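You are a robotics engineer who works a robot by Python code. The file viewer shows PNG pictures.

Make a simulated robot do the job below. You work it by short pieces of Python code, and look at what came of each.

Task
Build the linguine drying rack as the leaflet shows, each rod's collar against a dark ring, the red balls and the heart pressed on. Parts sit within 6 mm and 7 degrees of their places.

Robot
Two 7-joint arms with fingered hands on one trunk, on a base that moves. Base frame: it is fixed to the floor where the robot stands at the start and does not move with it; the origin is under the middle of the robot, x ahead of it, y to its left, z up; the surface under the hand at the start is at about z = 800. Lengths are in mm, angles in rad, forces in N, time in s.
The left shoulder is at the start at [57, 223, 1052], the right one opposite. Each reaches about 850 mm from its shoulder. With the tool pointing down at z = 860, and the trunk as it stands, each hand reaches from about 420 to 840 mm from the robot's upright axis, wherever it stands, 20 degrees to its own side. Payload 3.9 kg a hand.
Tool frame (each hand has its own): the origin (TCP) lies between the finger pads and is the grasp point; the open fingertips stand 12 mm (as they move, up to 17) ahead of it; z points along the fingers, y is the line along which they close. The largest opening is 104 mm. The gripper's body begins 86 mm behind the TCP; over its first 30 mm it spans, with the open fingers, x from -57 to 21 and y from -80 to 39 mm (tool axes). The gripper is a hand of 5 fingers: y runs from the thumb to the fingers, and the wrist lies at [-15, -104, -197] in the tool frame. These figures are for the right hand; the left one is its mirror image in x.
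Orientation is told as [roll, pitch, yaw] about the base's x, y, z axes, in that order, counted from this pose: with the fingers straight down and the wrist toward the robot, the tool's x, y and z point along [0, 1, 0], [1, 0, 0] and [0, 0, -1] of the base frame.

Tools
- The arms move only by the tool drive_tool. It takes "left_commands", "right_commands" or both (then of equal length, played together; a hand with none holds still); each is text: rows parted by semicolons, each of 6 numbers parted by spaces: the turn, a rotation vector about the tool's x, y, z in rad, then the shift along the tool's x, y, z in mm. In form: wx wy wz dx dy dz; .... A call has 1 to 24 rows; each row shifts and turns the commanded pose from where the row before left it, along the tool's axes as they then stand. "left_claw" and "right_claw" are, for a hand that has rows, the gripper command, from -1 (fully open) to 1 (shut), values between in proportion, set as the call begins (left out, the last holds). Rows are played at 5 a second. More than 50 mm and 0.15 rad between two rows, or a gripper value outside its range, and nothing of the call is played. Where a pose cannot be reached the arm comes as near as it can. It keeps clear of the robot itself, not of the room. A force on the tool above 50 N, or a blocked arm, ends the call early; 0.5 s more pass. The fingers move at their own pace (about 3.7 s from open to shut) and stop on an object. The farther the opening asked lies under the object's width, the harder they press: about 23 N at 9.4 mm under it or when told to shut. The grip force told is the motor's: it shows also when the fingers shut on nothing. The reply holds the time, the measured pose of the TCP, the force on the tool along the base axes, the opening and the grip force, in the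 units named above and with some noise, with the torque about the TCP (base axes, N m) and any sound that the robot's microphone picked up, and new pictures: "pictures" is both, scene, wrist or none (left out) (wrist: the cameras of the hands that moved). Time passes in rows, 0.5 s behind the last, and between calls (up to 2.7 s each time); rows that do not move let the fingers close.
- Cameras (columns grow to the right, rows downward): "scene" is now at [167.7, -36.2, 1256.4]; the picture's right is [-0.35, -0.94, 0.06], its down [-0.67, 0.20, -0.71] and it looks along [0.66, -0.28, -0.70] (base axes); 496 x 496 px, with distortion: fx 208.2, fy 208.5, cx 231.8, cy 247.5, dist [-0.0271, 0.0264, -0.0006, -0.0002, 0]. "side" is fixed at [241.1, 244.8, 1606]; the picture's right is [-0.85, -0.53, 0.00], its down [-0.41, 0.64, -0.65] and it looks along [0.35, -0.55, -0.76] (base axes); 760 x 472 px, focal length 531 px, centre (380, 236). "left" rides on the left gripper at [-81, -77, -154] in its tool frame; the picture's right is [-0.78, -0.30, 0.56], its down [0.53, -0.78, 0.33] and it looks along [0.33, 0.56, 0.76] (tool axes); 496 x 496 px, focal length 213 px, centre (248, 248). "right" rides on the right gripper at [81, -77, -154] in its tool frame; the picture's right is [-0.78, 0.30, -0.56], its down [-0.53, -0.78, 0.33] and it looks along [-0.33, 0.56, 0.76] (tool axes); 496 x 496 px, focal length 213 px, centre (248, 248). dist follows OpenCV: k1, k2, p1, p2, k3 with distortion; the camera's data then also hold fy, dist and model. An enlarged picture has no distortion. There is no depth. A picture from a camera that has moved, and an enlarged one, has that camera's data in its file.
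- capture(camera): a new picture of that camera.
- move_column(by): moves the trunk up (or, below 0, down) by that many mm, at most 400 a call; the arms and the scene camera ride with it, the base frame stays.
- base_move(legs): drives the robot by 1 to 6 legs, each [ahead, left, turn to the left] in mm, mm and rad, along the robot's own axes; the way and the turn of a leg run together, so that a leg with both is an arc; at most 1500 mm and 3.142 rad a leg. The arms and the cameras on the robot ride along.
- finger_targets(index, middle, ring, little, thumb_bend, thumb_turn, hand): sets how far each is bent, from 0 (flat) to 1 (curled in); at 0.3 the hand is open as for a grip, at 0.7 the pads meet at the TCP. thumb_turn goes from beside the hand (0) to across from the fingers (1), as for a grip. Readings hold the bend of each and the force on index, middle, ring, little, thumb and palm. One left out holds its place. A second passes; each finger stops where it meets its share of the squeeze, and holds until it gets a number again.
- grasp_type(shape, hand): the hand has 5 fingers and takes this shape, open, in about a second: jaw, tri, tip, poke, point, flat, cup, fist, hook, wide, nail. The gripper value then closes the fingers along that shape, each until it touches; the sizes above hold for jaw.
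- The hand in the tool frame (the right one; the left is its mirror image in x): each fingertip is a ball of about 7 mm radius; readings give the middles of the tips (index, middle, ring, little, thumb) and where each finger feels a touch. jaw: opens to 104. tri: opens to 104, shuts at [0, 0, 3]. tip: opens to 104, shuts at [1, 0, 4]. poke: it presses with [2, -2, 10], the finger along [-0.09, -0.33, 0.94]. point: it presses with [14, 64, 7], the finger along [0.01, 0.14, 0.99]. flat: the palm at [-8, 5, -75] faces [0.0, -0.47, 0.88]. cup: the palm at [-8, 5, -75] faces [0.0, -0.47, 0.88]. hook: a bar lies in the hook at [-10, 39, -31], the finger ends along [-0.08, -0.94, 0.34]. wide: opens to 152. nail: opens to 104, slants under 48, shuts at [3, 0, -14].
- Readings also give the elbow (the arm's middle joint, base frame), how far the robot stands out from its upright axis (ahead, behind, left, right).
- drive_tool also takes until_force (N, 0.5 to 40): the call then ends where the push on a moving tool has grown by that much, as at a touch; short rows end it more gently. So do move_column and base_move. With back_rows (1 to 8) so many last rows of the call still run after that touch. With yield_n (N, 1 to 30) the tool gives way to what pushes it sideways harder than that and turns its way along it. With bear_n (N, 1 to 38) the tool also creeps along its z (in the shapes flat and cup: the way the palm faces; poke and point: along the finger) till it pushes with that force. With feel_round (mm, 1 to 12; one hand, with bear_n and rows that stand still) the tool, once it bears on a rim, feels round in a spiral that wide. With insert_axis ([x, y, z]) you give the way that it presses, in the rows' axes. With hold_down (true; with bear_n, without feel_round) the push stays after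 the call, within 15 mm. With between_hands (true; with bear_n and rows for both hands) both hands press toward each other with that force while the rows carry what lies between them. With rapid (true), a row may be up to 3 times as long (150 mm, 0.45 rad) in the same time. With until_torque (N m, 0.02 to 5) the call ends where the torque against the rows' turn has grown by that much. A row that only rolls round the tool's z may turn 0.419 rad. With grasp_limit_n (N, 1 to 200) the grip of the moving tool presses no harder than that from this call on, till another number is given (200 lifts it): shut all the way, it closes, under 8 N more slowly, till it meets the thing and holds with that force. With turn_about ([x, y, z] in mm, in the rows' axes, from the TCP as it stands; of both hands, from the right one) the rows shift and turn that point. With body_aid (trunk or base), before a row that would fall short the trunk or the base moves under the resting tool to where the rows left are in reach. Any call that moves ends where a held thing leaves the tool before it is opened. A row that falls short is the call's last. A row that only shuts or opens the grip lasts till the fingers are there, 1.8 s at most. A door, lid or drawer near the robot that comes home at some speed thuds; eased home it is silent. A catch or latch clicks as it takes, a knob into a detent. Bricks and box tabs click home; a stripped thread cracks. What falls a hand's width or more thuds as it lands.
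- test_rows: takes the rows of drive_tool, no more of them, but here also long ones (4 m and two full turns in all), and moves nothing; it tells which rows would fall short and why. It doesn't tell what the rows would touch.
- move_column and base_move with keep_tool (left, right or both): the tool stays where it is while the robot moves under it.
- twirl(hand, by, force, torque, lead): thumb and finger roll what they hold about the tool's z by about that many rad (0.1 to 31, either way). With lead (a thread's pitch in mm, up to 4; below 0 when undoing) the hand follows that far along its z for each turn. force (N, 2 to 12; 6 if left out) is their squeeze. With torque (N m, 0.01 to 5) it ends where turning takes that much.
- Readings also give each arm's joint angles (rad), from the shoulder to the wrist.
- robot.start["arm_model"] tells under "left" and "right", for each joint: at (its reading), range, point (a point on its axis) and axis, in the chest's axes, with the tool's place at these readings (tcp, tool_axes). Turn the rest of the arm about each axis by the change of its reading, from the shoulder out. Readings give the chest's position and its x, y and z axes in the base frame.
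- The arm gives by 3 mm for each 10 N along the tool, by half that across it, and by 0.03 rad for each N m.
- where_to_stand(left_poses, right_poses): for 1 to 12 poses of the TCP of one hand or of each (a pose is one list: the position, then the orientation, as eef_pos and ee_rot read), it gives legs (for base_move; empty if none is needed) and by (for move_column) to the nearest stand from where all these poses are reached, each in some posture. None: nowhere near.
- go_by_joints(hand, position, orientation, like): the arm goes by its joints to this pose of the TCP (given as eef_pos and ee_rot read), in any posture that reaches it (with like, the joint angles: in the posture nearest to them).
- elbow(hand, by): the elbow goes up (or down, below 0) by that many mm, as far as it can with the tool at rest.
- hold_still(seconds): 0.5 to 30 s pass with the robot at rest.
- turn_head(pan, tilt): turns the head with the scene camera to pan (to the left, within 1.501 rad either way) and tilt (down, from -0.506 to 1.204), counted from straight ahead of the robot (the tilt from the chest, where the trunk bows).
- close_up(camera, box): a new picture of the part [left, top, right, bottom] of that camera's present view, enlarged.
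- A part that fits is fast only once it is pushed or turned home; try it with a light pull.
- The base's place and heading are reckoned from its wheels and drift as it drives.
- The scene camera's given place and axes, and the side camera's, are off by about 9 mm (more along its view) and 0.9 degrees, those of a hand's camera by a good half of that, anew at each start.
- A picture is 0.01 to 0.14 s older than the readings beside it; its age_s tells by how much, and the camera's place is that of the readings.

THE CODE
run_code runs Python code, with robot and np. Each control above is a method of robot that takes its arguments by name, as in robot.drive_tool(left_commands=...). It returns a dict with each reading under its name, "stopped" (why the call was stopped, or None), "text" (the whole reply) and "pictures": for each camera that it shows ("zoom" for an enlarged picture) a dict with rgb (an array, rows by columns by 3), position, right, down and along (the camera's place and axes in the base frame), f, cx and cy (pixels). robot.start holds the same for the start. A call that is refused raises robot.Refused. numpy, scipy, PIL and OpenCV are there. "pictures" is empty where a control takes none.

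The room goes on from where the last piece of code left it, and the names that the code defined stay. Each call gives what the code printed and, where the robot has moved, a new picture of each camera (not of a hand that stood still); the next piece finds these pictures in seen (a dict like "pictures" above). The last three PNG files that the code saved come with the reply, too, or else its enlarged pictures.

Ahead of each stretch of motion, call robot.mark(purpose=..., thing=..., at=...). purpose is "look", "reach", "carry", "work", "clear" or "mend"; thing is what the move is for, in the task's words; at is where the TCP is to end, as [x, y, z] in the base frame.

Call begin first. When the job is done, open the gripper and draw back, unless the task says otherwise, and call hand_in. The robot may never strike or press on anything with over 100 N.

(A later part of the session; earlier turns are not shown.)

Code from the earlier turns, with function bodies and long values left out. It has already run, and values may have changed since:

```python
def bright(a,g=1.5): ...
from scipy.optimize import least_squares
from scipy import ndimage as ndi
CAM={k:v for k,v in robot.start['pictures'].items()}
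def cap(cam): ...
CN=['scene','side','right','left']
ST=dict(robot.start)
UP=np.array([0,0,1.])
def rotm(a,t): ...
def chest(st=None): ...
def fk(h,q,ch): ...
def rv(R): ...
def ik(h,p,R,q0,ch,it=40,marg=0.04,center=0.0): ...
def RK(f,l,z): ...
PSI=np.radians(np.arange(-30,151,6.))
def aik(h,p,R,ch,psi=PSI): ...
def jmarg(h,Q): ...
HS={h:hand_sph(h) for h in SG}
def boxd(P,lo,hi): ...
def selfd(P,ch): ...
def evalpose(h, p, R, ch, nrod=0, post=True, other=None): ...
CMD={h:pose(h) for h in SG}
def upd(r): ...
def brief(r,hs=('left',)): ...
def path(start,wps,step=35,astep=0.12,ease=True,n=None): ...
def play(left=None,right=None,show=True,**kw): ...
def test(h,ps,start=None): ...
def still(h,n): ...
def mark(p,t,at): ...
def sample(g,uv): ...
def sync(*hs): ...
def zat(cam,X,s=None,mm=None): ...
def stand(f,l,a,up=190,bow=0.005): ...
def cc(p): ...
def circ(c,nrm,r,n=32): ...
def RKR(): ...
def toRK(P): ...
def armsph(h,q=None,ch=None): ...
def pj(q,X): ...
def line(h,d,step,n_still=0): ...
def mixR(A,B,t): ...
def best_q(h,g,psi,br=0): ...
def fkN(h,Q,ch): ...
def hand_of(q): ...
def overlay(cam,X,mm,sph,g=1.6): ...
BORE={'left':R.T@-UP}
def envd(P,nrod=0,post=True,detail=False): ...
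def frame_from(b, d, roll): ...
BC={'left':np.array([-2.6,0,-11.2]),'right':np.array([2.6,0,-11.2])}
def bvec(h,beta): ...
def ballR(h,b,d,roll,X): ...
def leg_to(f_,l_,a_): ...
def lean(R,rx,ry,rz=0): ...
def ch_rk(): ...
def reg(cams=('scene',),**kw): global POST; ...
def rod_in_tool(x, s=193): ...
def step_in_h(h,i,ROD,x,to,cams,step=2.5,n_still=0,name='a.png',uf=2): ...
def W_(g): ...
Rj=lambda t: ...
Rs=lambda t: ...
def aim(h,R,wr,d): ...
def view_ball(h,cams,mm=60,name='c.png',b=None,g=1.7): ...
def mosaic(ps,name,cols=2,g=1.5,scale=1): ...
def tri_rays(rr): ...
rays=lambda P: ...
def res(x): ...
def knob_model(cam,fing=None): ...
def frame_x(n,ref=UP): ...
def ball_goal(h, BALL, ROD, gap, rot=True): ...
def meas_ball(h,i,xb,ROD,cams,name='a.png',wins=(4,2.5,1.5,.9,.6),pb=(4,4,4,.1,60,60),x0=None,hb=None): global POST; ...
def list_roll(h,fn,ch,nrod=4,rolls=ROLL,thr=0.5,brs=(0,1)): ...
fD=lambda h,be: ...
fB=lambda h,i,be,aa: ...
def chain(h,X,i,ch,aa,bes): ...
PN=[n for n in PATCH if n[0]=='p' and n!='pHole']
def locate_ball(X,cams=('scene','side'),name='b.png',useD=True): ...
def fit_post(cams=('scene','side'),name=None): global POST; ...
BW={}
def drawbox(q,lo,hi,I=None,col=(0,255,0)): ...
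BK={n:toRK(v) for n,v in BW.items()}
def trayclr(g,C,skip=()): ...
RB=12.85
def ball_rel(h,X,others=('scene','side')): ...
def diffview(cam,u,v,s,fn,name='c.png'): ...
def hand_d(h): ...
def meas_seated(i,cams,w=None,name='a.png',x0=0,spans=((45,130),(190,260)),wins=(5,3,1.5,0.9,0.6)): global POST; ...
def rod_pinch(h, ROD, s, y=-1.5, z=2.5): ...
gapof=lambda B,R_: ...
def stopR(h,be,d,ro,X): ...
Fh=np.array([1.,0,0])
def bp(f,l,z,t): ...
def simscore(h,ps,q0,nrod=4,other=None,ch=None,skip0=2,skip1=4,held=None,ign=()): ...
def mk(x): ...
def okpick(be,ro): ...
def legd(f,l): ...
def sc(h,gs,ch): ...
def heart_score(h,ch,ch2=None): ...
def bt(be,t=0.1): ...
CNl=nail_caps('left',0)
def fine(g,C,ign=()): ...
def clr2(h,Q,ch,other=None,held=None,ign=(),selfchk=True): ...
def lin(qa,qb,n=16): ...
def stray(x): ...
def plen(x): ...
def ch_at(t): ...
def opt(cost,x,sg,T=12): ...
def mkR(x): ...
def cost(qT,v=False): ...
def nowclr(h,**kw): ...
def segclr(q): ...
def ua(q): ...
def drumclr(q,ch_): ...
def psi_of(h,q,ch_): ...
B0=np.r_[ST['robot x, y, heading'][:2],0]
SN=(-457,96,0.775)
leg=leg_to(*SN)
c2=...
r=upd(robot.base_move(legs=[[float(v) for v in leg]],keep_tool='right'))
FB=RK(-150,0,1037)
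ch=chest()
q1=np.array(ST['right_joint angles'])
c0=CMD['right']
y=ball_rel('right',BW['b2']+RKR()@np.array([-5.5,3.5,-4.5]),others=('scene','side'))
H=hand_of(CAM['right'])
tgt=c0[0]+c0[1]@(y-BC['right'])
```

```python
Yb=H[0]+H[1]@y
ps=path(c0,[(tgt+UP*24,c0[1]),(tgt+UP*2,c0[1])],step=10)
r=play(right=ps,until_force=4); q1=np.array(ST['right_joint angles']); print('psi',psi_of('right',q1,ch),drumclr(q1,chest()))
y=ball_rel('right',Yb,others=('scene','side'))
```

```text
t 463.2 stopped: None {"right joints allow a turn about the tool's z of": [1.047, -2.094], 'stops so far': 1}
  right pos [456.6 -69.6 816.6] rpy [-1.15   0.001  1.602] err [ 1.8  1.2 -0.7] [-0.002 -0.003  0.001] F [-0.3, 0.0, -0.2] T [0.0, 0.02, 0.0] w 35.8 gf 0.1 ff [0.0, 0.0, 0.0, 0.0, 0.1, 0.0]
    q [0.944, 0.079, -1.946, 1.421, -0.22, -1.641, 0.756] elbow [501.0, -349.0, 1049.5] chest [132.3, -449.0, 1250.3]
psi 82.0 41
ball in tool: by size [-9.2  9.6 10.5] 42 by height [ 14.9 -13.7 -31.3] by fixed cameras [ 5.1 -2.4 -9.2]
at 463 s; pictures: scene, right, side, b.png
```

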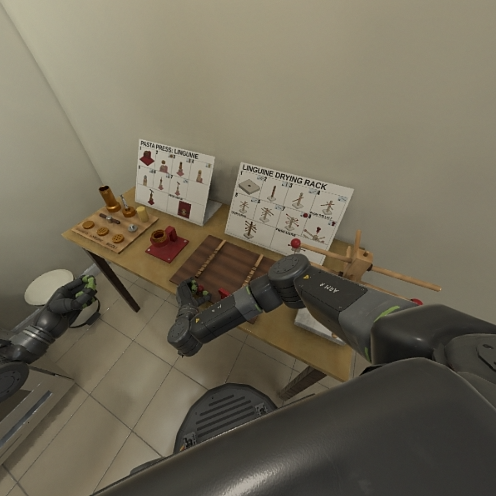

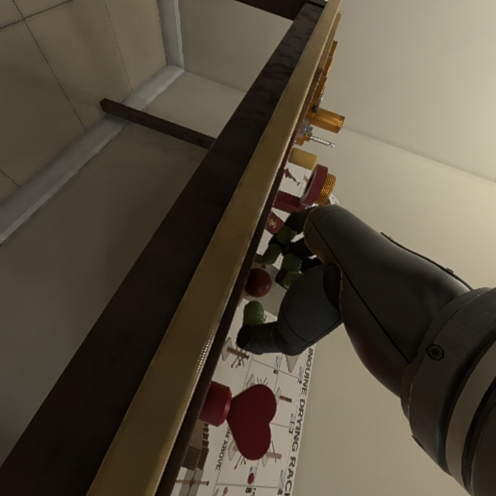

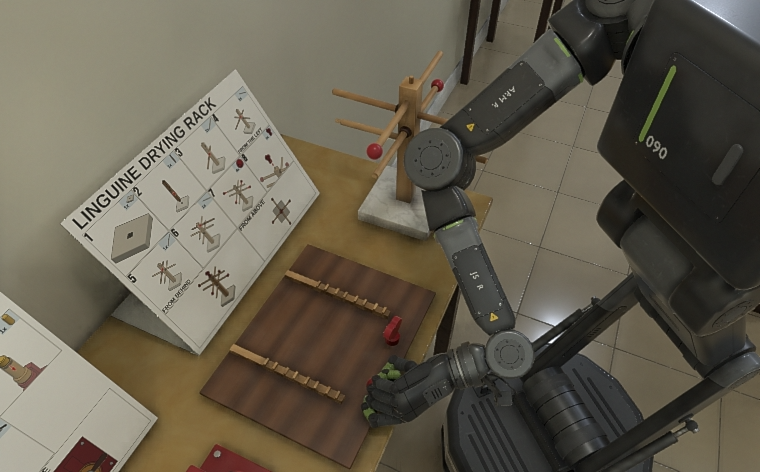

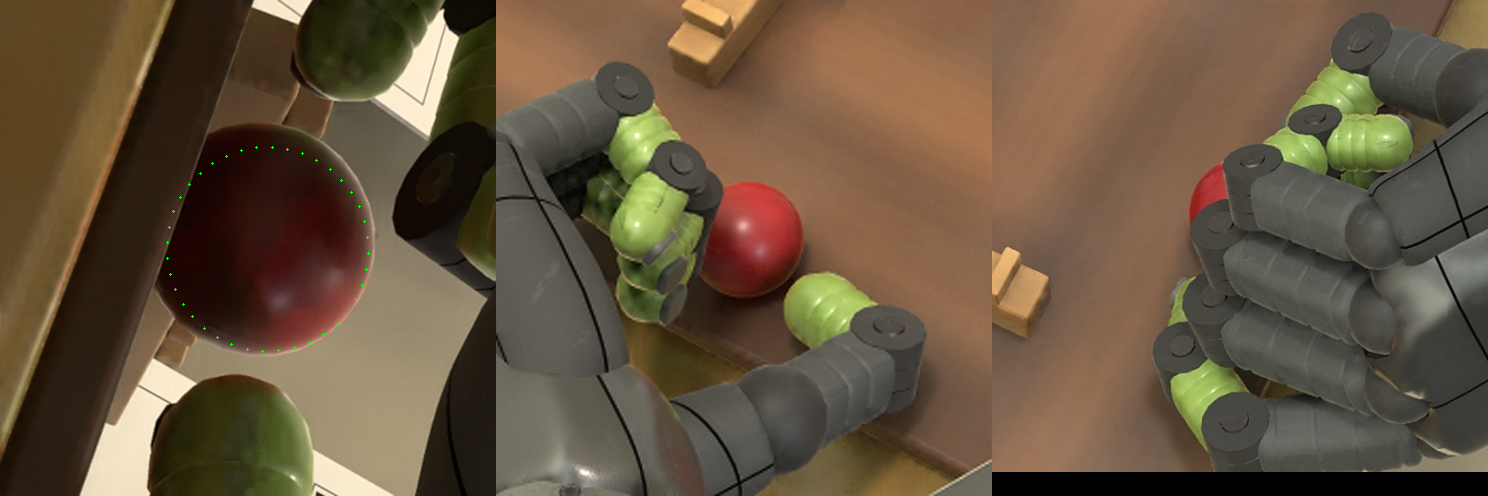

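```python
def ball_edge(cam,X,mm=55):
    q=zat(cam,X,mm=mm); Q=cc(q); im=ndi.gaussian_filter(np.asarray(q['rgb']).astype(float),(1.2,1.2,0)); o=Q['position']; Y=np.array(X,float); L=np.sqrt(im+5)
    for wmm in (2.5,1.2,0.7,0.5):
        P,_=circ(np.zeros(3),(o-Y)/np.linalg.norm(o-Y),1,90); s=np.arange(-wmm,wmm,0.05); U=pj(Q,Y+P[:,None]*(RB+s)[None,:,None])
        gr=ndi.gaussian_filter1d(np.sqrt(sum(np.gradient(sample(L[...,c],U),axis=1)**2 for c in range(3))),1.5,axis=1); k=gr.argmax(1); ok=(k>0)&(k<len(s)-1)&(gr.max(1)>np.percentile(gr.max(1),30))
        E=(Y+P*(RB+s[k])[:,None])[ok]; Dd=E-o; Dd/=np.linalg.norm(Dd,axis=1)[:,None]; f=lambda y:np.linalg.norm(np.cross(y-o,Dd),axis=1)-RB
        Y=least_squares(lambda y:np.r_[f(y),(y-X)/30],Y,loss='cauchy',f_scale=max(0.08,wmm/10)).x
    return Y,overlay(cam,X,mm,[(Y,13)],g=1.8)
Y,I=ball_edge('right',Yb); H=hand_of(CAM['right']); print((Y-H[0])@H[1])
d=Y-RK(*BK['b2']); tips=np.array(ST['right_fingertips'])
mosaic([I,overlay('scene',RK(*BK['b2']),80,[(RK(*BK['b2']),13)]+[(H[0]+H[1]@tips[k]-d,7) for k in (0,4)],g=1.4)],'a.png',cols=2,g=1)
```

```text
[ 2.915 -0.037 -7.787]
at 463 s; pictures: a.png
```

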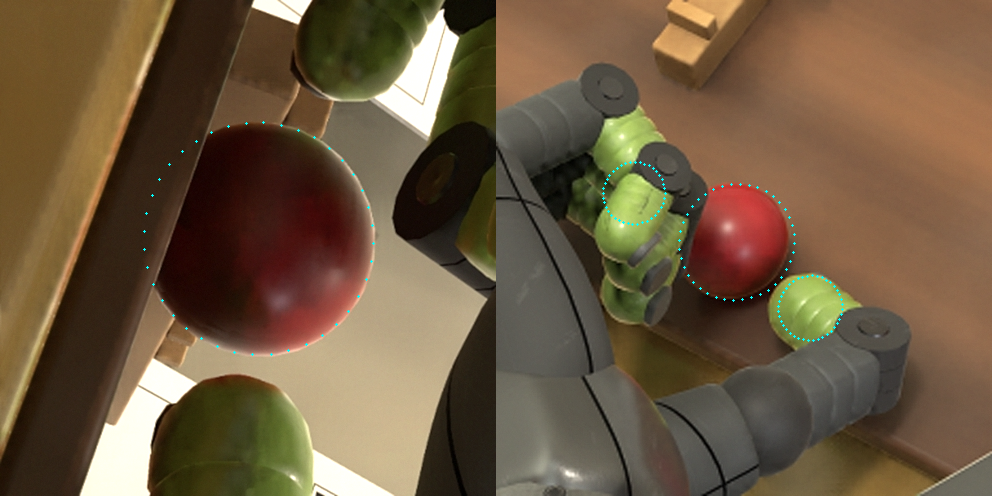

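```python
R=CMD['right'][1]
r=play(right=line('right',R@np.array([1.0,0.2,1.3]),3,7),right_claw=1,grasp_limit_n=7)
print(ST['right_fingertips'])
if ST['right_grip_force']<6: r=play(right=still('right',3))
mark('carry','red ball',RK(165,0,980))
r=play(right=line('right',UP*22,8))
cap('right'); H=hand_of(CAM['right']); Y,I=ball_edge('right',H[0]+H[1]@np.array([2.4,-1,-9])); y=(Y-H[0])@H[1]; print(y,ST['right_fingertips']); cap('scene')
mosaic([I,bright(zat('scene',Y,mm=80)['rgb'],1.4)],'a.png',cols=2,g=1)
q1=np.array(ST['right_joint angles']); print('psi',psi_of('right',q1,ch),drumclr(q1,chest()))
```

```text
t 465.2 stopped: None {'left_mean force': [0.08, 0.18, -0.03], 'right_mean force': [0.0, -0.18, 0.72], 'right_touch': [[-2.5, 10.3, -7.5], None, None, None, [-1.5, -13.8, -6.5]], "right joints allow a turn about the tool's z of": [1.047, -2.094], 'stops so far': 1}
  right pos [457.1 -69.7 816.3] rpy [-1.148  0.001  1.603] err [1.6 0.8 0.5] [-0.002 -0.001  0.002] F [-0.9, -1.2, 0.0] T [-0.05, -0.01, 0.03] w 18.6 gf 7.0 ff [7.4, 0.0, 0.0, 0.0, 7.7, 0.0]
    q [0.942, 0.08, -1.948, 1.417, -0.222, -1.634, 0.757] elbow [501.0, -349.0, 1049.5] chest [132.2, -449.2, 1250.3]
[[2.6, 15.3, -12.2], [-8.8, -3.4, -56.8], [-24.5, -6.7, -63.7], [-36.5, -7.5, -68.3], [2.1, -20.0, -14.0]]
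t 466.4 stopped: None {'right_touch': [[-2.4, 11.6, -7.8], None, None, None, [-0.2, -14.3, -7.0]], "right joints allow a turn about the tool's z of": [1.222, -2.269], 'stops so far': 1}
  right pos [457.1 -70.1 837.6] rpy [-1.151  0.002  1.602] err [ 1.6  0.4 -0.2] [-0.003 -0.004  0.001] F [0.2, -0.5, 0.3] T [0.02, 0.0, 0.0] w 18.6 gf 7.6 ff [7.5, 0.0, 0.0, 0.1, 7.6, 0.0]
    q [0.986, 0.096, -1.939, 1.492, -0.194, -1.674, 0.735] elbow [506.1, -343.4, 1061.8] chest [132.5, -449.1, 1249.8]
[ 1.266 -1.334 -7.93 ] [[2.6, 15.3, -12.2], [-9.5, -1.6, -58.3], [-25.3, -4.4, -66.0], [-36.5, -6.1, -69.6], [3.1, -18.2, -14.1]]
psi 83.0 35
at 466 s; pictures: scene, right, side, a.png
```

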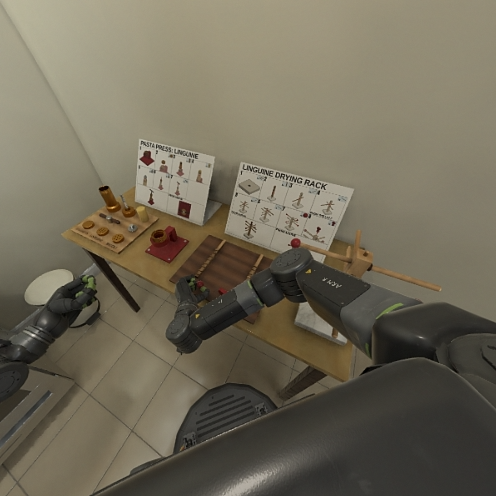

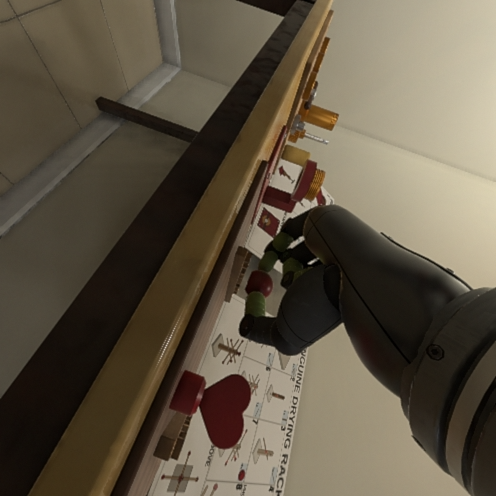

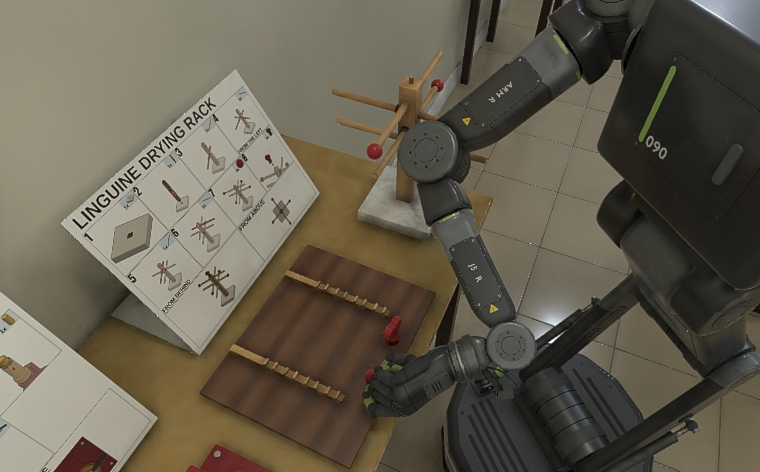

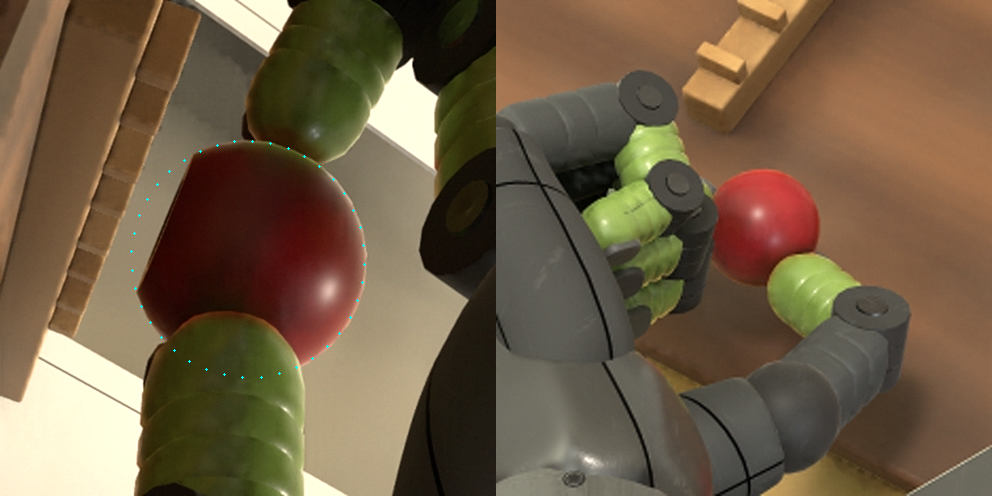

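```python
BK.pop('b2',None); BC['right']=np.array([1.5,-1.4,-8.1]); BORE['right']=bt(1.15,0.08)
ch=chest(); c0=CMD['right']; q1=np.array(ST['right_joint angles'])
UA=np.linspace(0.3,1,8); FA=np.linspace(0.13,0.87,7); RAD=np.r_[[56]*7,60,[46]*7]
def clr3(h,Q,ch,other=None,held=None,ign=(),arm_only=False,per=False):
    H=HS[h] if held is None else np.r_[HS[h],held]
    x,R,P=fkN(h,Q,ch); S,E,W=P[:,1:2],P[:,3:4],P[:,5:6]
    A=[S+UA[:,None]*(E-S),E+FA[:,None]*(W-E)]; rad=RAD
    if not arm_only: A.append(x[:,None]+np.einsum('nij,kj->nki',R,H[:,:3])); rad=np.r_[RAD,H[:,3]]
    A=np.concatenate(A,1); D={k:v-rad for k,v in envd(toRK(A),4,True,True).items() if k not in ign}
    if other is not None: D['other']=(np.linalg.norm(A[:,:,None]-other[:,:3],axis=-1)-other[:,3]).min(2)-rad
    D['self']=(selfd(A,ch)-rad)[:,3:]+10
    if per: return [min((int(v[i].min()),k,int(v[i].argmin())) for k,v in D.items()) for i in range(len(Q))]
    k=min(D,key=lambda k:D[k].min()); return D[k].min(),k
def follow(h,ps,q0,ch,center=0.15):
    Q=[];q=np.array(q0);E=0
    for p,R in ps: q,e=ik(h,p,R,q,ch,center=center); Q.append(q); E=max(E,e)
    return np.array(Q),E
ROD1=meas_seated(0,('side','scene'),spans=((45,130),(190,260)))
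ax1=ROD1[1][:,0]
Re=RKR()@frame_from(BORE['right'],ax1@RKR(),np.radians(105)); gE=(ROD1[0]-ax1*(10+18)-Re@BC['right'],Re)
print(np.degrees(np.linalg.norm(rv(Re@c0[1].T))),(rv(Re@c0[1].T)@RKR()).round(2))
for psi in range(50,121,10): q=best_q('right',gE,psi); print(psi,q.round(2),'m%.2f'%jmarg('right',q),clr3('right',q[None],ch,arm_only=True),clr3('right',q[None],ch,ign=('rod1',)))
qE=best_q('right',gE,80); qM=np.array([1.75,0.45,-1.6,1.55,0.7,-1.65,0.3])
for q in np.r_[lin(q1,qM,6),lin(qM,qE,7)[1:]]:
    g=fk('right',q,ch); print(toRK(g[0]).round(),psi_of('right',q,ch),clr3('right',q[None],ch,ign=('tray','table')),'z',(g[1][:,2]@RKR()).round(2),'y',(g[1][:,1]@RKR()).round(2))
```

```text
rod 1 depth 166.76 tip [150.9   0.6 978.7] dir [-1.    -0.002  0.001] {}
91.13574286304588 [-0.17  1.58 -0.04]
50 [ 0.78  0.97 -0.28  0.92  1.41 -1.92 -0.93] m0.08 (np.float64(-8.555337455835115), 'rod4') (np.float64(-8.555337455835115), 'rod4')
60 [ 0.83  1.04 -0.48  0.92  1.57 -1.84 -0.93] m0.16 (np.float64(9.044238280476947), 'rod4') (np.float64(9.044238280476947), 'rod4')
70 [ 0.91  1.1  -0.71  0.92  1.72 -1.76 -0.93] m0.24 (np.float64(29.209412561269602), 'rod4') (np.float64(29.209412561269602), 'rod4')
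80 [ 1.04  1.15 -0.99  0.92  1.87 -1.69 -0.95] m0.32 (np.float64(50.221324867943196), 'rod4') (np.float64(33.46528156974432), 'leaf')
90 [ 1.22  1.18 -1.3   0.92  2.03 -1.61 -0.98] m0.40 (np.float64(71.20582238279542), 'rod4') (np.float64(33.45875810994558), 'leaf')
100 [ 1.41  1.19 -1.64  0.92  2.18 -1.54 -1.02] m0.47 (np.float64(88.38030493797612), 'wall') (np.float64(33.451530912518244), 'leaf')
110 [ 1.6   1.17 -1.98  0.92  2.34 -1.48 -1.07] m0.52 (np.float64(87.99354800531538), 'wall') (np.float64(33.4445745631799), 'leaf')
120 [ 1.76  1.13 -2.28  0.92  2.5  -1.43 -1.13] m0.29 (np.float64(87.63856698752983), 'wall') (np.float64(33.438468293972555), 'leaf')
[-101.  400.  840.] 83.0 (np.float64(27.291134000132132), 'rod4') z [ 0.91 -0.11 -0.41] y [0.12 0.99 0.  ]
[-29. 404. 894.] 89.0 (np.float64(4.684029633616802), 'rod4') z [ 0.89 -0.24 -0.39] y [ 0.24  0.97 -0.05]
[ 28. 403. 959.] 92.0 (np.float64(25.622732949091755), 'rod4') z [ 0.85 -0.34 -0.4 ] y [ 0.34  0.94 -0.08]
[  71.  397. 1031.] 94.0 (np.float64(69.80725126568237), 'rod4') z [ 0.8  -0.41 -0.44] y [ 0.41  0.91 -0.1 ]
[  98.  386. 1107.] 95.0 (np.float64(100.69652337281096), 'post') z [ 0.75 -0.43 -0.5 ] y [ 0.44  0.89 -0.11]
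[ 110.  371. 1187.] 94.0 (np.float64(132.14478915253866), 'post') z [ 0.71 -0.42 -0.57] y [ 0.44  0.89 -0.1 ]
[ 144.  309. 1123.] 87.0 (np.float64(99.21874486549575), 'post') z [ 0.49 -0.56 -0.67] y [ 0.42  0.82 -0.37]
[ 162.  244. 1066.] 82.0 (np.float64(68.60649311913426), 'post') z [ 0.27 -0.63 -0.73] y [ 0.3   0.77 -0.56]
[ 168.  180. 1022.] 79.0 (np.float64(48.78907325206805), 'post') z [ 0.04 -0.64 -0.77] y [ 0.13  0.77 -0.63]
[169. 118. 991.] 78.0 (np.float64(52.27281741550105), 'leaf') z [-0.16 -0.57 -0.8 ] y [-0.02  0.82 -0.58]
[171.  58. 974.] 78.0 (np.float64(30.228834689660985), 'rod1') z [-0.31 -0.45 -0.84] y [-0.09  0.89 -0.44]
[177.   0. 972.] 80.0 (np.float64(2.9407502801317342), 'rod1') z [-0.41 -0.27 -0.87] y [-0.08  0.96 -0.26]
at 466 s; pictures: a.png
```

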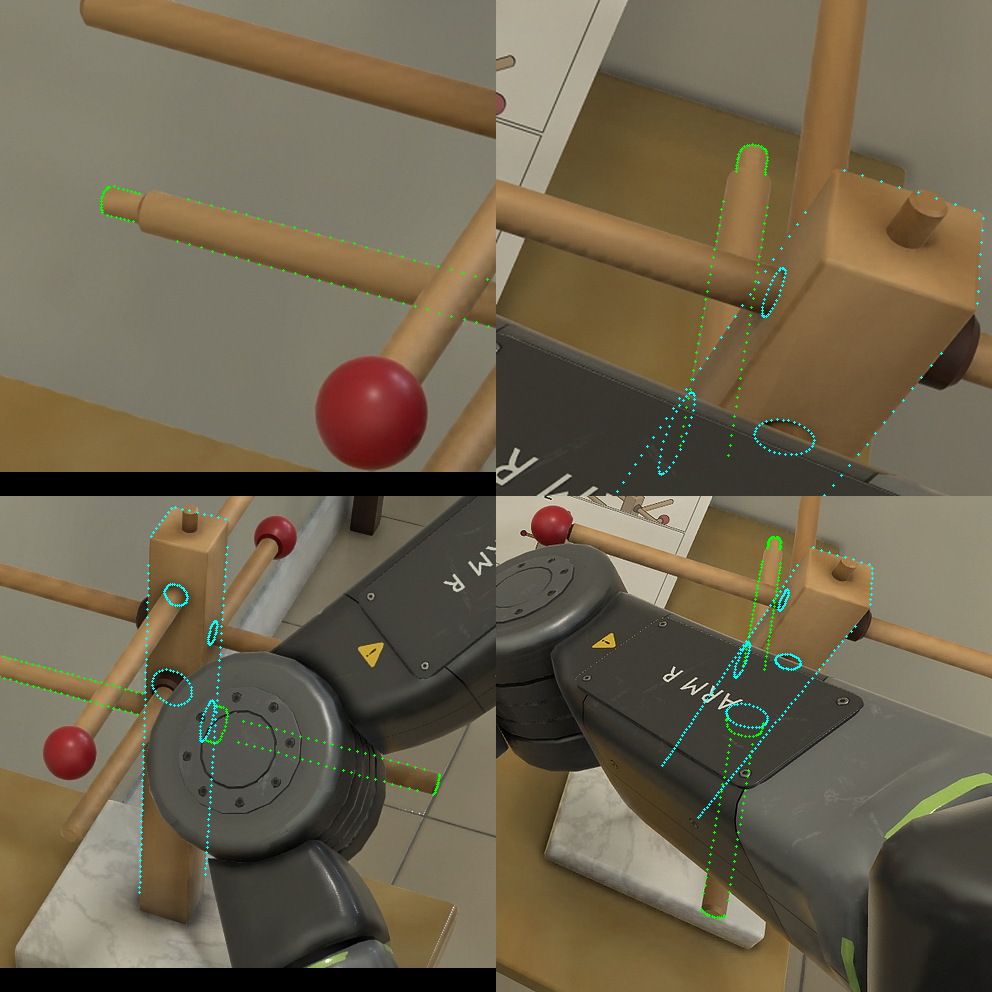

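```python
OL=armsph('left')
def mkE(x):
    def b2(f,l,z,t,a=0): R=rotm(UP,a)@mixR(c0[1],gE[1],t); return RK(f,l,z)-R@BC['right'],R
    return [b2(x[0],x[1],900,x[2],x[3]),b2(x[4],x[5],x[6],x[7],x[8]),b2(x[9],x[10],x[11],x[12],x[13]),b2(x[14],x[15],x[16],x[17],x[18]),b2(184,45,990,1),gE]
def costE(x,v=False):
    ps=path(c0,mkE(x),step=35,astep=0.1); Q,e=follow('right',ps,q1,ch)
    a=clr3('right',Q[2:],ch,arm_only=True); b=clr3('right',Q[2:-6],ch,other=OL); m=jmarg('right',Q).min(); q2=Q[:,1].min()
    if v:
        for i,(g,q,w,w2) in enumerate(zip(ps,Q,clr3('right',Q,ch,other=OL,per=True),clr3('right',Q,ch,arm_only=True,per=True))): print(i,toRK(g[0]).round(),q.round(2),psi_of('right',q,ch),w,w2)
    return plen(np.array([g[0] for g in ps]))/200+0.05*len(ps)+0.05*max(0,65-a[0])+0.05*max(0,50-b[0])+20*max(0,0.18-m)+20*max(0,0.0-q2)+100*e
x=np.array([-125,425,0,0.05, -100,430,1020,0.12,0.05, 40,350,1120,0.4,0, 150,180,1070,0.8,0.])
print(costE(x)); x,b=opt(costE,x,np.array([10,10,.04,.06]+[20,20,20,.06,.1]*3),T=30); print(b,x.round(2)); costE(x,True)
```

```text
10.185736387901361
7.754898304497815 [-127.    441.42    0.03   -0.05  -85.93  494.61 1036.34    0.12   -0.     78.26  379.28 1138.11    0.56    0.08  177.77  174.47 1090.07    0.86    0.05]
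0 [-108.  411.  851.] [ 0.99  0.07 -1.89  1.48 -0.18 -1.68  0.7 ] 80.0 (0, 'tray', 15) (32, 'rod4', 7)
1 [-118.  430.  878.] [ 1.01  0.03 -1.81  1.48 -0.13 -1.71  0.64] 78.0 (27, 'tray', 15) (38, 'rod4', 7)
2 [-118.  447.  908.] [ 1.05  0.01 -1.74  1.49 -0.08 -1.72  0.57] 76.0 (39, 'rod4', 7) (39, 'rod4', 7)
3 [-112.  463.  939.] [ 1.09  0.   -1.67  1.49 -0.04 -1.72  0.51] 75.0 (38, 'rod4', 7) (38, 'rod4', 7)
4 [-104.  477.  969.] [ 1.14  0.   -1.61  1.49  0.01 -1.7   0.45] 75.0 (38, 'rod4', 7) (38, 'rod4', 7)
5 [ -93.  489. 1000.] [ 1.19  0.01 -1.54  1.5   0.08 -1.68  0.39] 74.0 (39, 'rod4', 7) (39, 'rod4', 7)
6 [ -79.  495. 1031.] [ 1.24  0.05 -1.46  1.52  0.17 -1.65  0.32] 73.0 (40, 'rod4', 7) (40, 'rod4', 7)
7 [ -59.  488. 1058.] [ 1.28  0.12 -1.36  1.57  0.3  -1.62  0.25] 72.0 (38, 'rod4', 7) (38, 'rod4', 7)
8 [ -36.  474. 1078.] [ 1.31  0.2  -1.27  1.6   0.43 -1.59  0.18] 70.0 (40, 'rod4', 7) (40, 'rod4', 7)
9 [ -11.  458. 1095.] [ 1.33  0.28 -1.19  1.6   0.57 -1.57  0.11] 68.0 (45, 'rod4', 7) (45, 'rod4', 7)
10 [  13.  441. 1109.] [ 1.35  0.35 -1.11  1.58  0.72 -1.55  0.03] 66.0 (48, 'post', 7) (48, 'post', 7)
11 [  37.  422. 1120.] [ 1.37  0.41 -1.05  1.53  0.85 -1.54 -0.05] 64.0 (43, 'post', 7) (43, 'post', 7)
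12 [  60.  402. 1127.] [ 1.38  0.47 -1.    1.47  0.98 -1.54 -0.13] 62.0 (41, 'post', 7) (41, 'post', 7)
13 [  81.  381. 1131.] [ 1.39  0.51 -0.96  1.39  1.1  -1.56 -0.21] 61.0 (41, 'post', 7) (41, 'post', 7)
14 [ 101.  355. 1129.] [ 1.39  0.56 -0.93  1.32  1.2  -1.58 -0.29] 59.00000000000001 (40, 'post', 7) (40, 'post', 7)
15 [ 120.  326. 1125.] [ 1.38  0.61 -0.9   1.26  1.29 -1.6  -0.36] 58.00000000000001 (40, 'post', 7) (40, 'post', 7)
16 [ 136.  296. 1119.] [ 1.37  0.67 -0.89  1.21  1.36 -1.62 -0.42] 58.00000000000001 (39, 'post', 7) (39, 'post', 7)
17 [ 150.  265. 1111.] [ 1.36  0.72 -0.88  1.17  1.42 -1.65 -0.48] 58.00000000000001 (39, 'post', 7) (39, 'post', 7)
18 [ 162.  234. 1102.] [ 1.34  0.77 -0.87  1.12  1.48 -1.67 -0.54] 59.00000000000001 (41, 'post', 7) (41, 'post', 7)
19 [ 172.  202. 1092.] [ 1.32  0.82 -0.87  1.08  1.53 -1.7  -0.59] 59.00000000000001 (45, 'post', 7) (45, 'post', 7)
20 [ 178.  170. 1080.] [ 1.3   0.87 -0.87  1.03  1.59 -1.73 -0.64] 61.0 (51, 'post', 7) (51, 'post', 7)
21 [ 181.  141. 1061.] [ 1.26  0.91 -0.88  0.99  1.63 -1.74 -0.69] 62.0 (54, 'post', 7) (54, 'post', 7)
22 [ 183.  116. 1037.] [ 1.22  0.94 -0.89  0.94  1.68 -1.75 -0.74] 65.0 (54, 'wall', 30) (55, 'rod4', 7)
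23 [ 184.   91. 1013.] [ 1.17  0.97 -0.89  0.89  1.71 -1.74 -0.8 ] 67.0 (45, 'wall', 30) (48, 'rod4', 7)
24 [183.  63. 992.] [ 1.11  1.   -0.9   0.86  1.75 -1.74 -0.86] 70.0 (36, 'leaf', 22) (41, 'rod4', 7)
25 [181.  32. 978.] [ 1.06  1.06 -0.9   0.88  1.78 -1.73 -0.91] 73.0 (12, 'rod1', 19) (38, 'rod4', 7)
26 [178.  10. 973.] [ 1.01  1.11 -0.9   0.9   1.81 -1.71 -0.94] 76.0 (4, 'rod1', 19) (40, 'rod4', 7)
27 [177.  -0. 971.] [ 1.    1.13 -0.9   0.91  1.83 -1.71 -0.95] 77.0 (3, 'rod1', 15) (43, 'rod4', 7)
at 466 s; pictures: none, as the robot has not moved
```

```python
g0=fk('right',q1,ch)[:2]
for psi in (83,90,96,102,108):
    Q,E,W,S=aik('right',g0[0],g0[1],ch,np.radians([psi])); print(psi,Q[0,0].round(2),toRK(E[0]).round(),clr3('right',Q[0],ch,arm_only=True),drumclr(Q[0,0],ch))
qkeep=q1.copy(); q1=best_q('right',g0,102)
x=np.array([-125,410,0,0.0, -100,420,1020,0.12,0.0, 40,330,1120,0.45,0, 160,170,1070,0.85,0.])
x,b=opt(costE,x,np.array([10,10,.04,.06]+[20,20,20,.06,.1]*3),T=25); print(b,x.round(2)); costE(x,True); q1=qkeep
```

```text
83 [ 0.99  0.09 -1.94  1.49 -0.19 -1.68  0.73] [ -95.  122. 1063.] (np.float64(27.53899081626068), 'rod4') 36
90 [ 1.06  0.06 -2.04  1.49 -0.09 -1.69  0.82] [ -93.  138. 1081.] (np.float64(26.274796877557293), 'rod4') 37
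96 [ 1.12  0.03 -2.12  1.49 -0.01 -1.69  0.89] [ -94.  151. 1097.] (np.float64(30.33438171572533), 'rod4') 36
102 [ 1.18 -0.01 -2.2   1.49  0.07 -1.69  0.97] [ -96.  164. 1113.] (np.float64(38.81383639669964), 'rod4') 32
108 [ 1.23 -0.05 -2.28  1.49  0.15 -1.68  1.04] [-101.  177. 1128.] (np.float64(51.81797620606585), 'rod4') 42
5.597449130035688 [-107.46  423.06    0.05   -0.12  -87.31  443.65  953.46    0.02   -0.1    13.78  353.55 1028.      0.33   -0.11  146.12  132.97 1019.94    0.9    -0.22]
0 [-101.  407.  854.] [ 1.18  0.   -2.13  1.5   0.1  -1.7   0.93] 99.0 (3, 'tray', 15) (36, 'rod4', 7)
1 [-100.  419.  887.] [ 1.22  0.01 -2.01  1.52  0.17 -1.73  0.86] 95.0 (36, 'tray', 15) (40, 'rod4', 7)
2 [-95. 432. 919.] [ 1.26 -0.   -1.95  1.52  0.2  -1.75  0.8 ] 94.0 (47, 'rod4', 7) (47, 'rod4', 7)
3 [-81. 443. 949.] [ 1.32  0.02 -1.93  1.53  0.2  -1.74  0.75] 95.0 (54, 'rod4', 7) (54, 'rod4', 7)
4 [-61. 434. 975.] [ 1.37  0.11 -1.88  1.64  0.23 -1.72  0.7 ] 96.00000000000001 (54, 'rod4', 7) (54, 'rod4', 7)
5 [-39. 416. 995.] [ 1.41  0.24 -1.81  1.75  0.31 -1.67  0.66] 94.0 (60, 'rod4', 7) (60, 'rod4', 7)
6 [ -21.  398. 1008.] [ 1.44  0.35 -1.75  1.82  0.4  -1.61  0.63] 93.0 (62, 'post', 7) (62, 'post', 7)
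7 [  -5.  381. 1016.] [ 1.46  0.45 -1.69  1.86  0.49 -1.55  0.59] 91.0 (53, 'post', 7) (53, 'post', 7)
8 [  10.  365. 1021.] [ 1.46  0.54 -1.63  1.88  0.6  -1.49  0.56] 90.0 (49, 'post', 7) (49, 'post', 7)
9 [  22.  350. 1022.] [ 1.46  0.62 -1.59  1.88  0.69 -1.43  0.52] 89.0 (49, 'post', 7) (49, 'post', 7)
10 [  34.  336. 1022.] [ 1.46  0.69 -1.55  1.87  0.79 -1.38  0.49] 88.0 (51, 'post', 7) (51, 'post', 7)
11 [  45.  320. 1022.] [ 1.45  0.76 -1.51  1.85  0.89 -1.33  0.45] 87.0 (52, 'post', 7) (52, 'post', 7)
12 [  57.  302. 1022.] [ 1.44  0.82 -1.47  1.83  1.   -1.28  0.41] 86.0 (58, 'post', 7) (58, 'post', 7)
13 [  69.  283. 1021.] [ 1.43  0.89 -1.44  1.81  1.1  -1.24  0.36] 85.0 (67, 'post', 7) (67, 'post', 7)
14 [  81.  261. 1020.] [ 1.41  0.96 -1.41  1.77  1.22 -1.21  0.3 ] 85.0 (69, 'post', 9) (69, 'post', 9)
15 [  94.  237. 1019.] [ 1.39  1.03 -1.39  1.72  1.35 -1.18  0.21] 85.0 (72, 'post', 10) (72, 'post', 10)
16 [ 109.  209. 1017.] [ 1.37  1.1  -1.36  1.65  1.5  -1.17  0.08] 85.0 (76, 'post', 10) (76, 'post', 10)
17 [ 124.  178. 1015.] [ 1.34  1.15 -1.34  1.56  1.66 -1.2  -0.09] 85.0 (83, 'post', 10) (83, 'post', 10)
18 [ 138.  147. 1013.] [ 1.32  1.17 -1.32  1.43  1.8  -1.26 -0.28] 85.0 (83, 'rod4', 7) (83, 'rod4', 7)
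19 [ 151.  121. 1010.] [ 1.31  1.16 -1.3   1.28  1.9  -1.36 -0.46] 85.0 (73, 'leaf', 22) (80, 'rod4', 7)
20 [ 167.   95. 1001.] [ 1.3   1.12 -1.3   1.1   1.96 -1.48 -0.66] 85.0 (54, 'rod3', 23) (75, 'rod4', 7)
21 [180.  65. 989.] [ 1.28  1.08 -1.3   0.92  1.99 -1.59 -0.85] 86.0 (38, 'leaf', 22) (70, 'rod4', 7)
22 [181.  32. 978.] [ 1.25  1.1  -1.3   0.87  2.   -1.63 -0.95] 87.0 (12, 'rod1', 19) (67, 'rod4', 7)
23 [178.  10. 973.] [ 1.22  1.15 -1.29  0.9   2.02 -1.62 -0.97] 89.0 (4, 'rod1', 19) (68, 'rod4', 7)
24 [177.  -0. 971.] [ 1.2   1.18 -1.29  0.91  2.02 -1.61 -0.99] 89.0 (3, 'rod1', 15) (69, 'rod4', 7)
at 466 s; pictures: none, as the robot has not moved
```

```python
x=np.array([-110,422,0.02,-0.02,-88,440,975,0.07,-0.05,20,355,1080,0.38,-0.08,152,150,1045,0.88,-0.1])
mark('carry','red ball',gE[0]+ax1*30)
r=upd(robot.elbow(hand='right',by=45)); brief(r,('right',)); q1=np.array(ST['right_joint angles']); ch=chest()
pr=path(c0,mkE(x),step=35,astep=0.1); costE(x,True); print(test('right',pr))
```

```text
t 467.3 stopped: None {'right_touch': [[-1.4, 12.6, -7.1], None, None, None, [-1.3, -13.7, -7.4]], 'stops so far': 1}
  right pos [456.8 -69.9 837.4] rpy [-1.15   0.     1.604] err [ 1.3  0.6 -0.4] [-0.001 -0.003  0.003] F [-0.8, -0.1, 1.0] T [0.01, 0.02, -0.02] w 18.6 gf 6.7 ff [7.8, 0.1, 0.1, 0.0, 7.8, 0.1]
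    q [1.155, 0.005, -2.176, 1.491, 0.042, -1.688, 0.946] elbow [503.2, -308.9, 1105.9] chest [132.1, -448.7, 1250.5]
0 [-103.  407.  853.] [ 1.17  0.01 -2.12  1.51  0.05 -1.69  0.9 ] 98.0 (2, 'tray', 15) (34, 'rod4', 7)
1 [-103.  418.  885.] [ 1.21  0.03 -2.05  1.56  0.08 -1.71  0.84] 96.00000000000001 (34, 'rod4', 7) (34, 'rod4', 7)
2 [-99. 428. 917.] [ 1.25  0.04 -1.97  1.6   0.12 -1.72  0.78] 94.0 (38, 'rod4', 7) (38, 'rod4', 7)
3 [-90. 437. 948.] [ 1.3   0.07 -1.9   1.62  0.18 -1.72  0.72] 93.0 (43, 'rod4', 7) (43, 'rod4', 7)
4 [-77. 439. 978.] [ 1.35  0.12 -1.82  1.67  0.25 -1.7   0.67] 92.0 (50, 'rod4', 7) (50, 'rod4', 7)
5 [ -60.  430. 1006.] [ 1.4   0.2  -1.73  1.74  0.34 -1.68  0.62] 90.0 (58, 'rod4', 7) (58, 'rod4', 7)
6 [ -41.  416. 1029.] [ 1.44  0.3  -1.66  1.8   0.44 -1.64  0.57] 89.0 (69, 'rod4', 7) (69, 'rod4', 7)
7 [ -21.  399. 1049.] [ 1.47  0.41 -1.58  1.84  0.56 -1.6   0.52] 88.0 (65, 'post', 7) (65, 'post', 7)
8 [  -0.  380. 1065.] [ 1.49  0.51 -1.52  1.86  0.68 -1.54  0.46] 86.0 (61, 'post', 7) (61, 'post', 7)
9 [  18.  362. 1073.] [ 1.5   0.6  -1.46  1.86  0.8  -1.48  0.4 ] 85.0 (62, 'post', 7) (62, 'post', 7)
10 [  34.  345. 1074.] [ 1.5   0.68 -1.42  1.84  0.91 -1.43  0.34] 84.0 (63, 'post', 7) (63, 'post', 7)
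11 [  50.  327. 1073.] [ 1.49  0.75 -1.39  1.81  1.02 -1.38  0.28] 83.0 (64, 'post', 7) (64, 'post', 7)
12 [  65.  306. 1070.] [ 1.47  0.82 -1.35  1.77  1.14 -1.34  0.2 ] 82.0 (68, 'post', 7) (68, 'post', 7)
13 [  80.  284. 1067.] [ 1.46  0.89 -1.33  1.73  1.26 -1.31  0.12] 81.0 (74, 'post', 7) (74, 'post', 7)
14 [  96.  260. 1063.] [ 1.44  0.95 -1.3   1.67  1.38 -1.3   0.02] 80.0 (83, 'post', 7) (83, 'post', 7)
15 [ 111.  234. 1058.] [ 1.41  1.   -1.28  1.59  1.5  -1.3  -0.09] 80.0 (87, 'post', 9) (87, 'post', 9)
16 [ 126.  205. 1051.] [ 1.39  1.05 -1.26  1.5   1.63 -1.32 -0.22] 80.0 (88, 'rod4', 7) (88, 'rod4', 7)
17 [ 140.  176. 1044.] [ 1.36  1.08 -1.24  1.39  1.74 -1.37 -0.35] 80.0 (85, 'rod4', 7) (85, 'rod4', 7)
18 [ 153.  146. 1036.] [ 1.34  1.09 -1.23  1.27  1.83 -1.44 -0.48] 80.0 (82, 'rod4', 7) (82, 'rod4', 7)
19 [ 165.  118. 1022.] [ 1.31  1.08 -1.23  1.13  1.89 -1.51 -0.63] 81.0 (68, 'leaf', 22) (77, 'rod4', 7)
20 [ 175.   90. 1006.] [ 1.29  1.06 -1.24  0.99  1.93 -1.58 -0.76] 82.0 (50, 'leaf', 22) (72, 'rod4', 7)
21 [182.  62. 989.] [ 1.26  1.06 -1.24  0.88  1.95 -1.63 -0.88] 83.0 (36, 'leaf', 22) (66, 'rod4', 7)
22 [181.  31. 978.] [ 1.22  1.1  -1.24  0.87  1.97 -1.64 -0.94] 86.0 (11, 'rod1', 19) (63, 'rod4', 7)
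23 [178.  10. 973.] [ 1.18  1.15 -1.23  0.9   1.99 -1.63 -0.97] 87.0 (4, 'rod1', 19) (64, 'rod4', 7)
24 [177.  -0. 971.] [ 1.17  1.17 -1.23  0.91  2.   -1.63 -0.98] 88.0 (3, 'rod1', 15) (66, 'rod4', 7)
every row is in reach
True
at 467 s; pictures: scene, side
```

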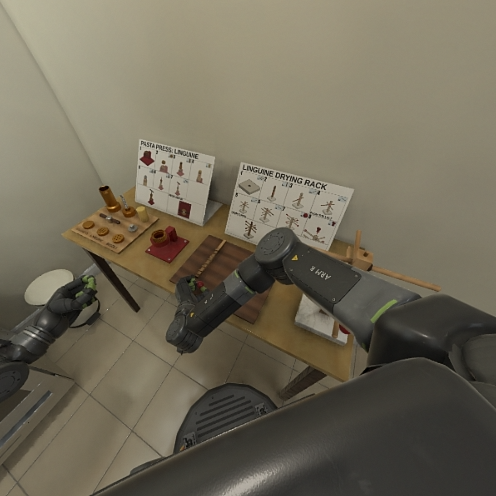

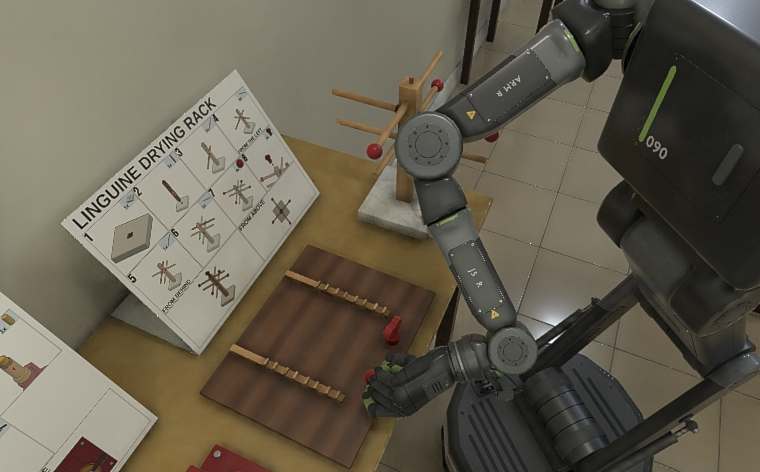

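```python
chr_=ch_rk(); cl0=CMD['left']; qL=np.array(ST['left_joint angles']); print(toRK(cl0[0]),qL)
TC=np.array([-3,-1.7,-15.])
def stop2(be,ro,X):
    b=bvec('left',be); R=frame_from(b,Fh,ro); return np.asarray(X,float)-R@(TC+7*b),R
for be in (1.0,1.15,1.3):
    for ro in (120,135,150,165,180,195):
        g=stop2(be,np.radians(ro),(-150,0,980)); s0,Q=evalpose('left',*g,chr_,4); G=W_(g)
        ps=path(cl0,[(RK(-215,200,1000),mixR(cl0[1],G[1],0.7)),(G[0]+RKR()@np.array([-15,0,0]),G[1])],step=35,astep=0.12); Qs,e=follow('left',ps,qL,ch)
        print(be,ro,'%.2f'%s0.max(),fine(g,CNl,('rod1',))[:1],'rod1',fine(g,np.r_[CNl[:9],CNl[15:69]],('rod3',))[:1],len(ps),Qs[-1].round(2),'e%.2f m%.2f w%.2f'%(e,jmarg('left',Qs).min(),np.abs(Qs[:,5]).min()),min(clr3('left',Qs,ch,ign=('rod1',),per=True)))
```

```text
[-291.697  550.485 1019.9  ] [ 1.286  1.267 -2.098  1.943 -1.695 -0.654 -1.503]
1.0 120 1.00 [(40, 'rod3', 73)] rod1 [(7, 'rod1', 18)] 21 [ 0.93 -0.09 -2.16  1.53 -2.11 -0.72  0.36] e0.00 m0.31 w0.34 (23, 'rod3', 19)
1.0 135 1.08 [(35, 'rod3', 71)] rod1 [(7, 'rod1', 18)] 20 [ 1.03 -0.05 -2.12  1.69 -1.93 -0.44  0.12] e0.00 m0.32 w0.09 (23, 'rod3', 19)
1.0 150 1.10 [(28, 'rod3', 69)] rod1 [(7, 'rod1', 18)] 19 [ 0.98  0.03 -1.94  1.82 -0.41 -0.07 -1.55] e0.00 m0.25 w0.07 (24, 'rod3', 19)
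1.0 165 1.07 [(22, 'rod3', 69)] rod1 [(7, 'rod1', 18)] 19 [ 1.22 -0.07 -2.04  1.91  0.07 -0.31 -1.88] e0.00 m0.18 w0.31 (26, 'rod3', 23)
1.0 180 0.68 [(16, 'rod3', 69)] rod1 [(7, 'rod1', 18)] 19 [ 1.37 -0.18 -2.03  1.97  0.44 -0.54 -2.14] e0.00 m0.11 w0.39 (19, 'rod3', 23)
1.0 195 0.15 [(14, 'rod3', 69)] rod1 [(7, 'rod1', 18)] 19 [ 1.42 -0.27 -1.95  1.97  0.7  -0.82 -2.37] e0.00 m0.05 w0.44 (4, 'self', 27)
1.15 120 0.99 [(29, 'tray', 81)] rod1 [(7, 'rod1', 18)] 21 [ 0.96 -0.15 -2.21  1.41 -2.24 -0.87  0.44] e0.00 m0.25 w0.39 (22, 'rod3', 19)
1.15 135 1.39 [(36, 'rod3', 71)] rod1 [(7, 'rod1', 18)] 20 [ 1.13 -0.13 -2.23  1.59 -2.1  -0.61  0.29] e0.00 m0.28 w0.24 (23, 'rod3', 19)
1.15 150 1.42 [(29, 'rod3', 69)] rod1 [(7, 'rod1', 18)] 19 [ 0.94  0.04 -1.87  1.73 -0.69  0.16 -1.38] e0.00 m0.29 w0.00 (25, 'rod3', 19)
1.15 165 1.41 [(22, 'rod3', 69)] rod1 [(7, 'rod1', 18)] 19 [ 1.31 -0.1  -2.08  1.84 -0.05 -0.1  -1.77] e0.00 m0.22 w0.10 (26, 'rod3', 23)
1.15 180 1.36 [(17, 'rod3', 69)] rod1 [(7, 'rod1', 18)] 19 [ 1.54 -0.23 -2.12  1.91  0.42 -0.28 -2.06] e0.00 m0.14 w0.28 (19, 'rod3', 23)
1.15 195 0.82 [(13, 'rod3', 68)] rod1 [(7, 'rod1', 18)] 19 [ 1.67 -0.33 -2.06  1.92  0.85 -0.5  -2.39] e0.00 m0.07 w0.39 (13, 'rod3', 23)
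1.3 120 1.01 [(30, 'tray', 81)] rod1 [(7, 'rod1', 18)] 21 [ 0.98 -0.21 -2.25  1.28 -2.36 -1.    0.49] e0.00 m0.19 w0.43 (23, 'rod3', 19)
1.3 135 1.73 [(37, 'rod3', 71)] rod1 [(7, 'rod1', 18)] 20 [ 1.17 -0.19 -2.28  1.48 -2.25 -0.75  0.4 ] e0.00 m0.21 w0.30 (23, 'rod3', 19)
1.3 150 1.77 [(30, 'rod3', 69)] rod1 [(7, 'rod1', 18)] 19 [ 1.37 -0.21 -2.3   1.63 -2.07 -0.52  0.29] e0.00 m0.19 w0.10 (25, 'rod3', 19)
1.3 165 1.77 [(22, 'rod3', 69)] rod1 [(7, 'rod1', 18)] 19 [ 1.32 -0.11 -2.08  1.75 -0.26  0.1  -1.64] e0.00 m0.26 w0.01 (26, 'rod3', 23)
1.3 180 1.73 [(17, 'rod3', 69)] rod1 [(7, 'rod1', 18)] 19 [ 1.65 -0.28 -2.19  1.83  0.29 -0.04 -1.93] e0.00 m0.12 w0.04 (18, 'rod3', 23)
1.3 195 1.25 [(13, 'rod3', 68)] rod1 [(7, 'rod1', 18)] 19 [ 1.77 -0.36 -2.1   1.85  1.25 -0.3  -2.8 ] e0.00 m0.04 w0.22 (12, 'rod3', 23)
at 467 s; pictures: none, as the robot has not moved
```

```python
tail=ROD1[0]+ax1*300
G=W_(stop2(1.0,np.radians(125),toRK(tail))); gS=(G[0]+ax1*17,G[1])
pl=path(cl0,[(RK(-215,200,985),mixR(cl0[1],G[1],0.7)),gS],n=21); okl=test('left',pl)
Qs,e=follow('left',pl,qL,ch); print(clr3('left',Qs,ch,per=True))
def ahead(h,ps,**kw):
    q=np.array(ST[h+'_joint angles']); Q,e=follow(h,ps,q,chest()); c=clr3(h,Q,chest(),arm_only=True); print('psi',psi_of(h,q,chest()),'ahead',c); return c[0]
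r=play(right=pr[:6])
if okl and not r['stopped'] and ahead('right',pr[6:])>48 and ST['right_grip_width']>17:
    r=play(right=pr[6:20],left=pl[:14]); ahead('right',pr[20:])
    for c_ in CN: cap(c_)
```

```text
left hand would fall short: row 8, 9, 10, 11, 12, 13, 14, 15, 16, 17, 18, 19, 20, 21 (row 8: the arm would meet the other arm; short by 5.0 mm and 0.017 rad; another posture of the arm reaches the last pose; with body_aid the robot looks for a place from which the rows are in reach)
[(201, 'table', 22), (193, 'table', 22), (187, 'table', 22), (181, 'table', 22), (175, 'table', 22), (171, 'table', 22), (166, 'table', 21), (160, 'table', 21), (148, 'heart', 20), (136, 'heart', 20), (129, 'heart', 20), (123, 'heart', 20), (113, 'self', 27), (102, 'self', 23), (83, 'self', 19), (66, 'self', 23), (49, 'self', 23), (36, 'rod1', 15), (6, 'rod1', 15), (1, 'rod1', 15), (7, 'rod1', 15)]
t 469.0 stopped: None {'right_touch': [[-2.3, 11.5, -6.9], None, None, None, [-2.6, -13.4, -6.5]], "right joints allow a turn about the tool's z of": [0.698, -2.443], 'stops so far': 1}
  right pos [ 493.8  -33.7 1006.8] rpy [-0.955  0.055  1.544] err [2.2 1.8 1.1] [-0.008 -0.002  0.005] F [0.1, 0.4, 0.1] T [-0.01, 0.02, 0.02] w 18.5 gf 6.8 ff [8.0, 0.1, 0.0, 0.1, 8.0, 0.0]
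    q [1.379, 0.204, -1.703, 1.742, 0.325, -1.696, 0.588] elbow [566.6, -328.7, 1181.4] chest [134.3, -447.9, 1249.6]
at 469 s; pictures: scene, right, side
```

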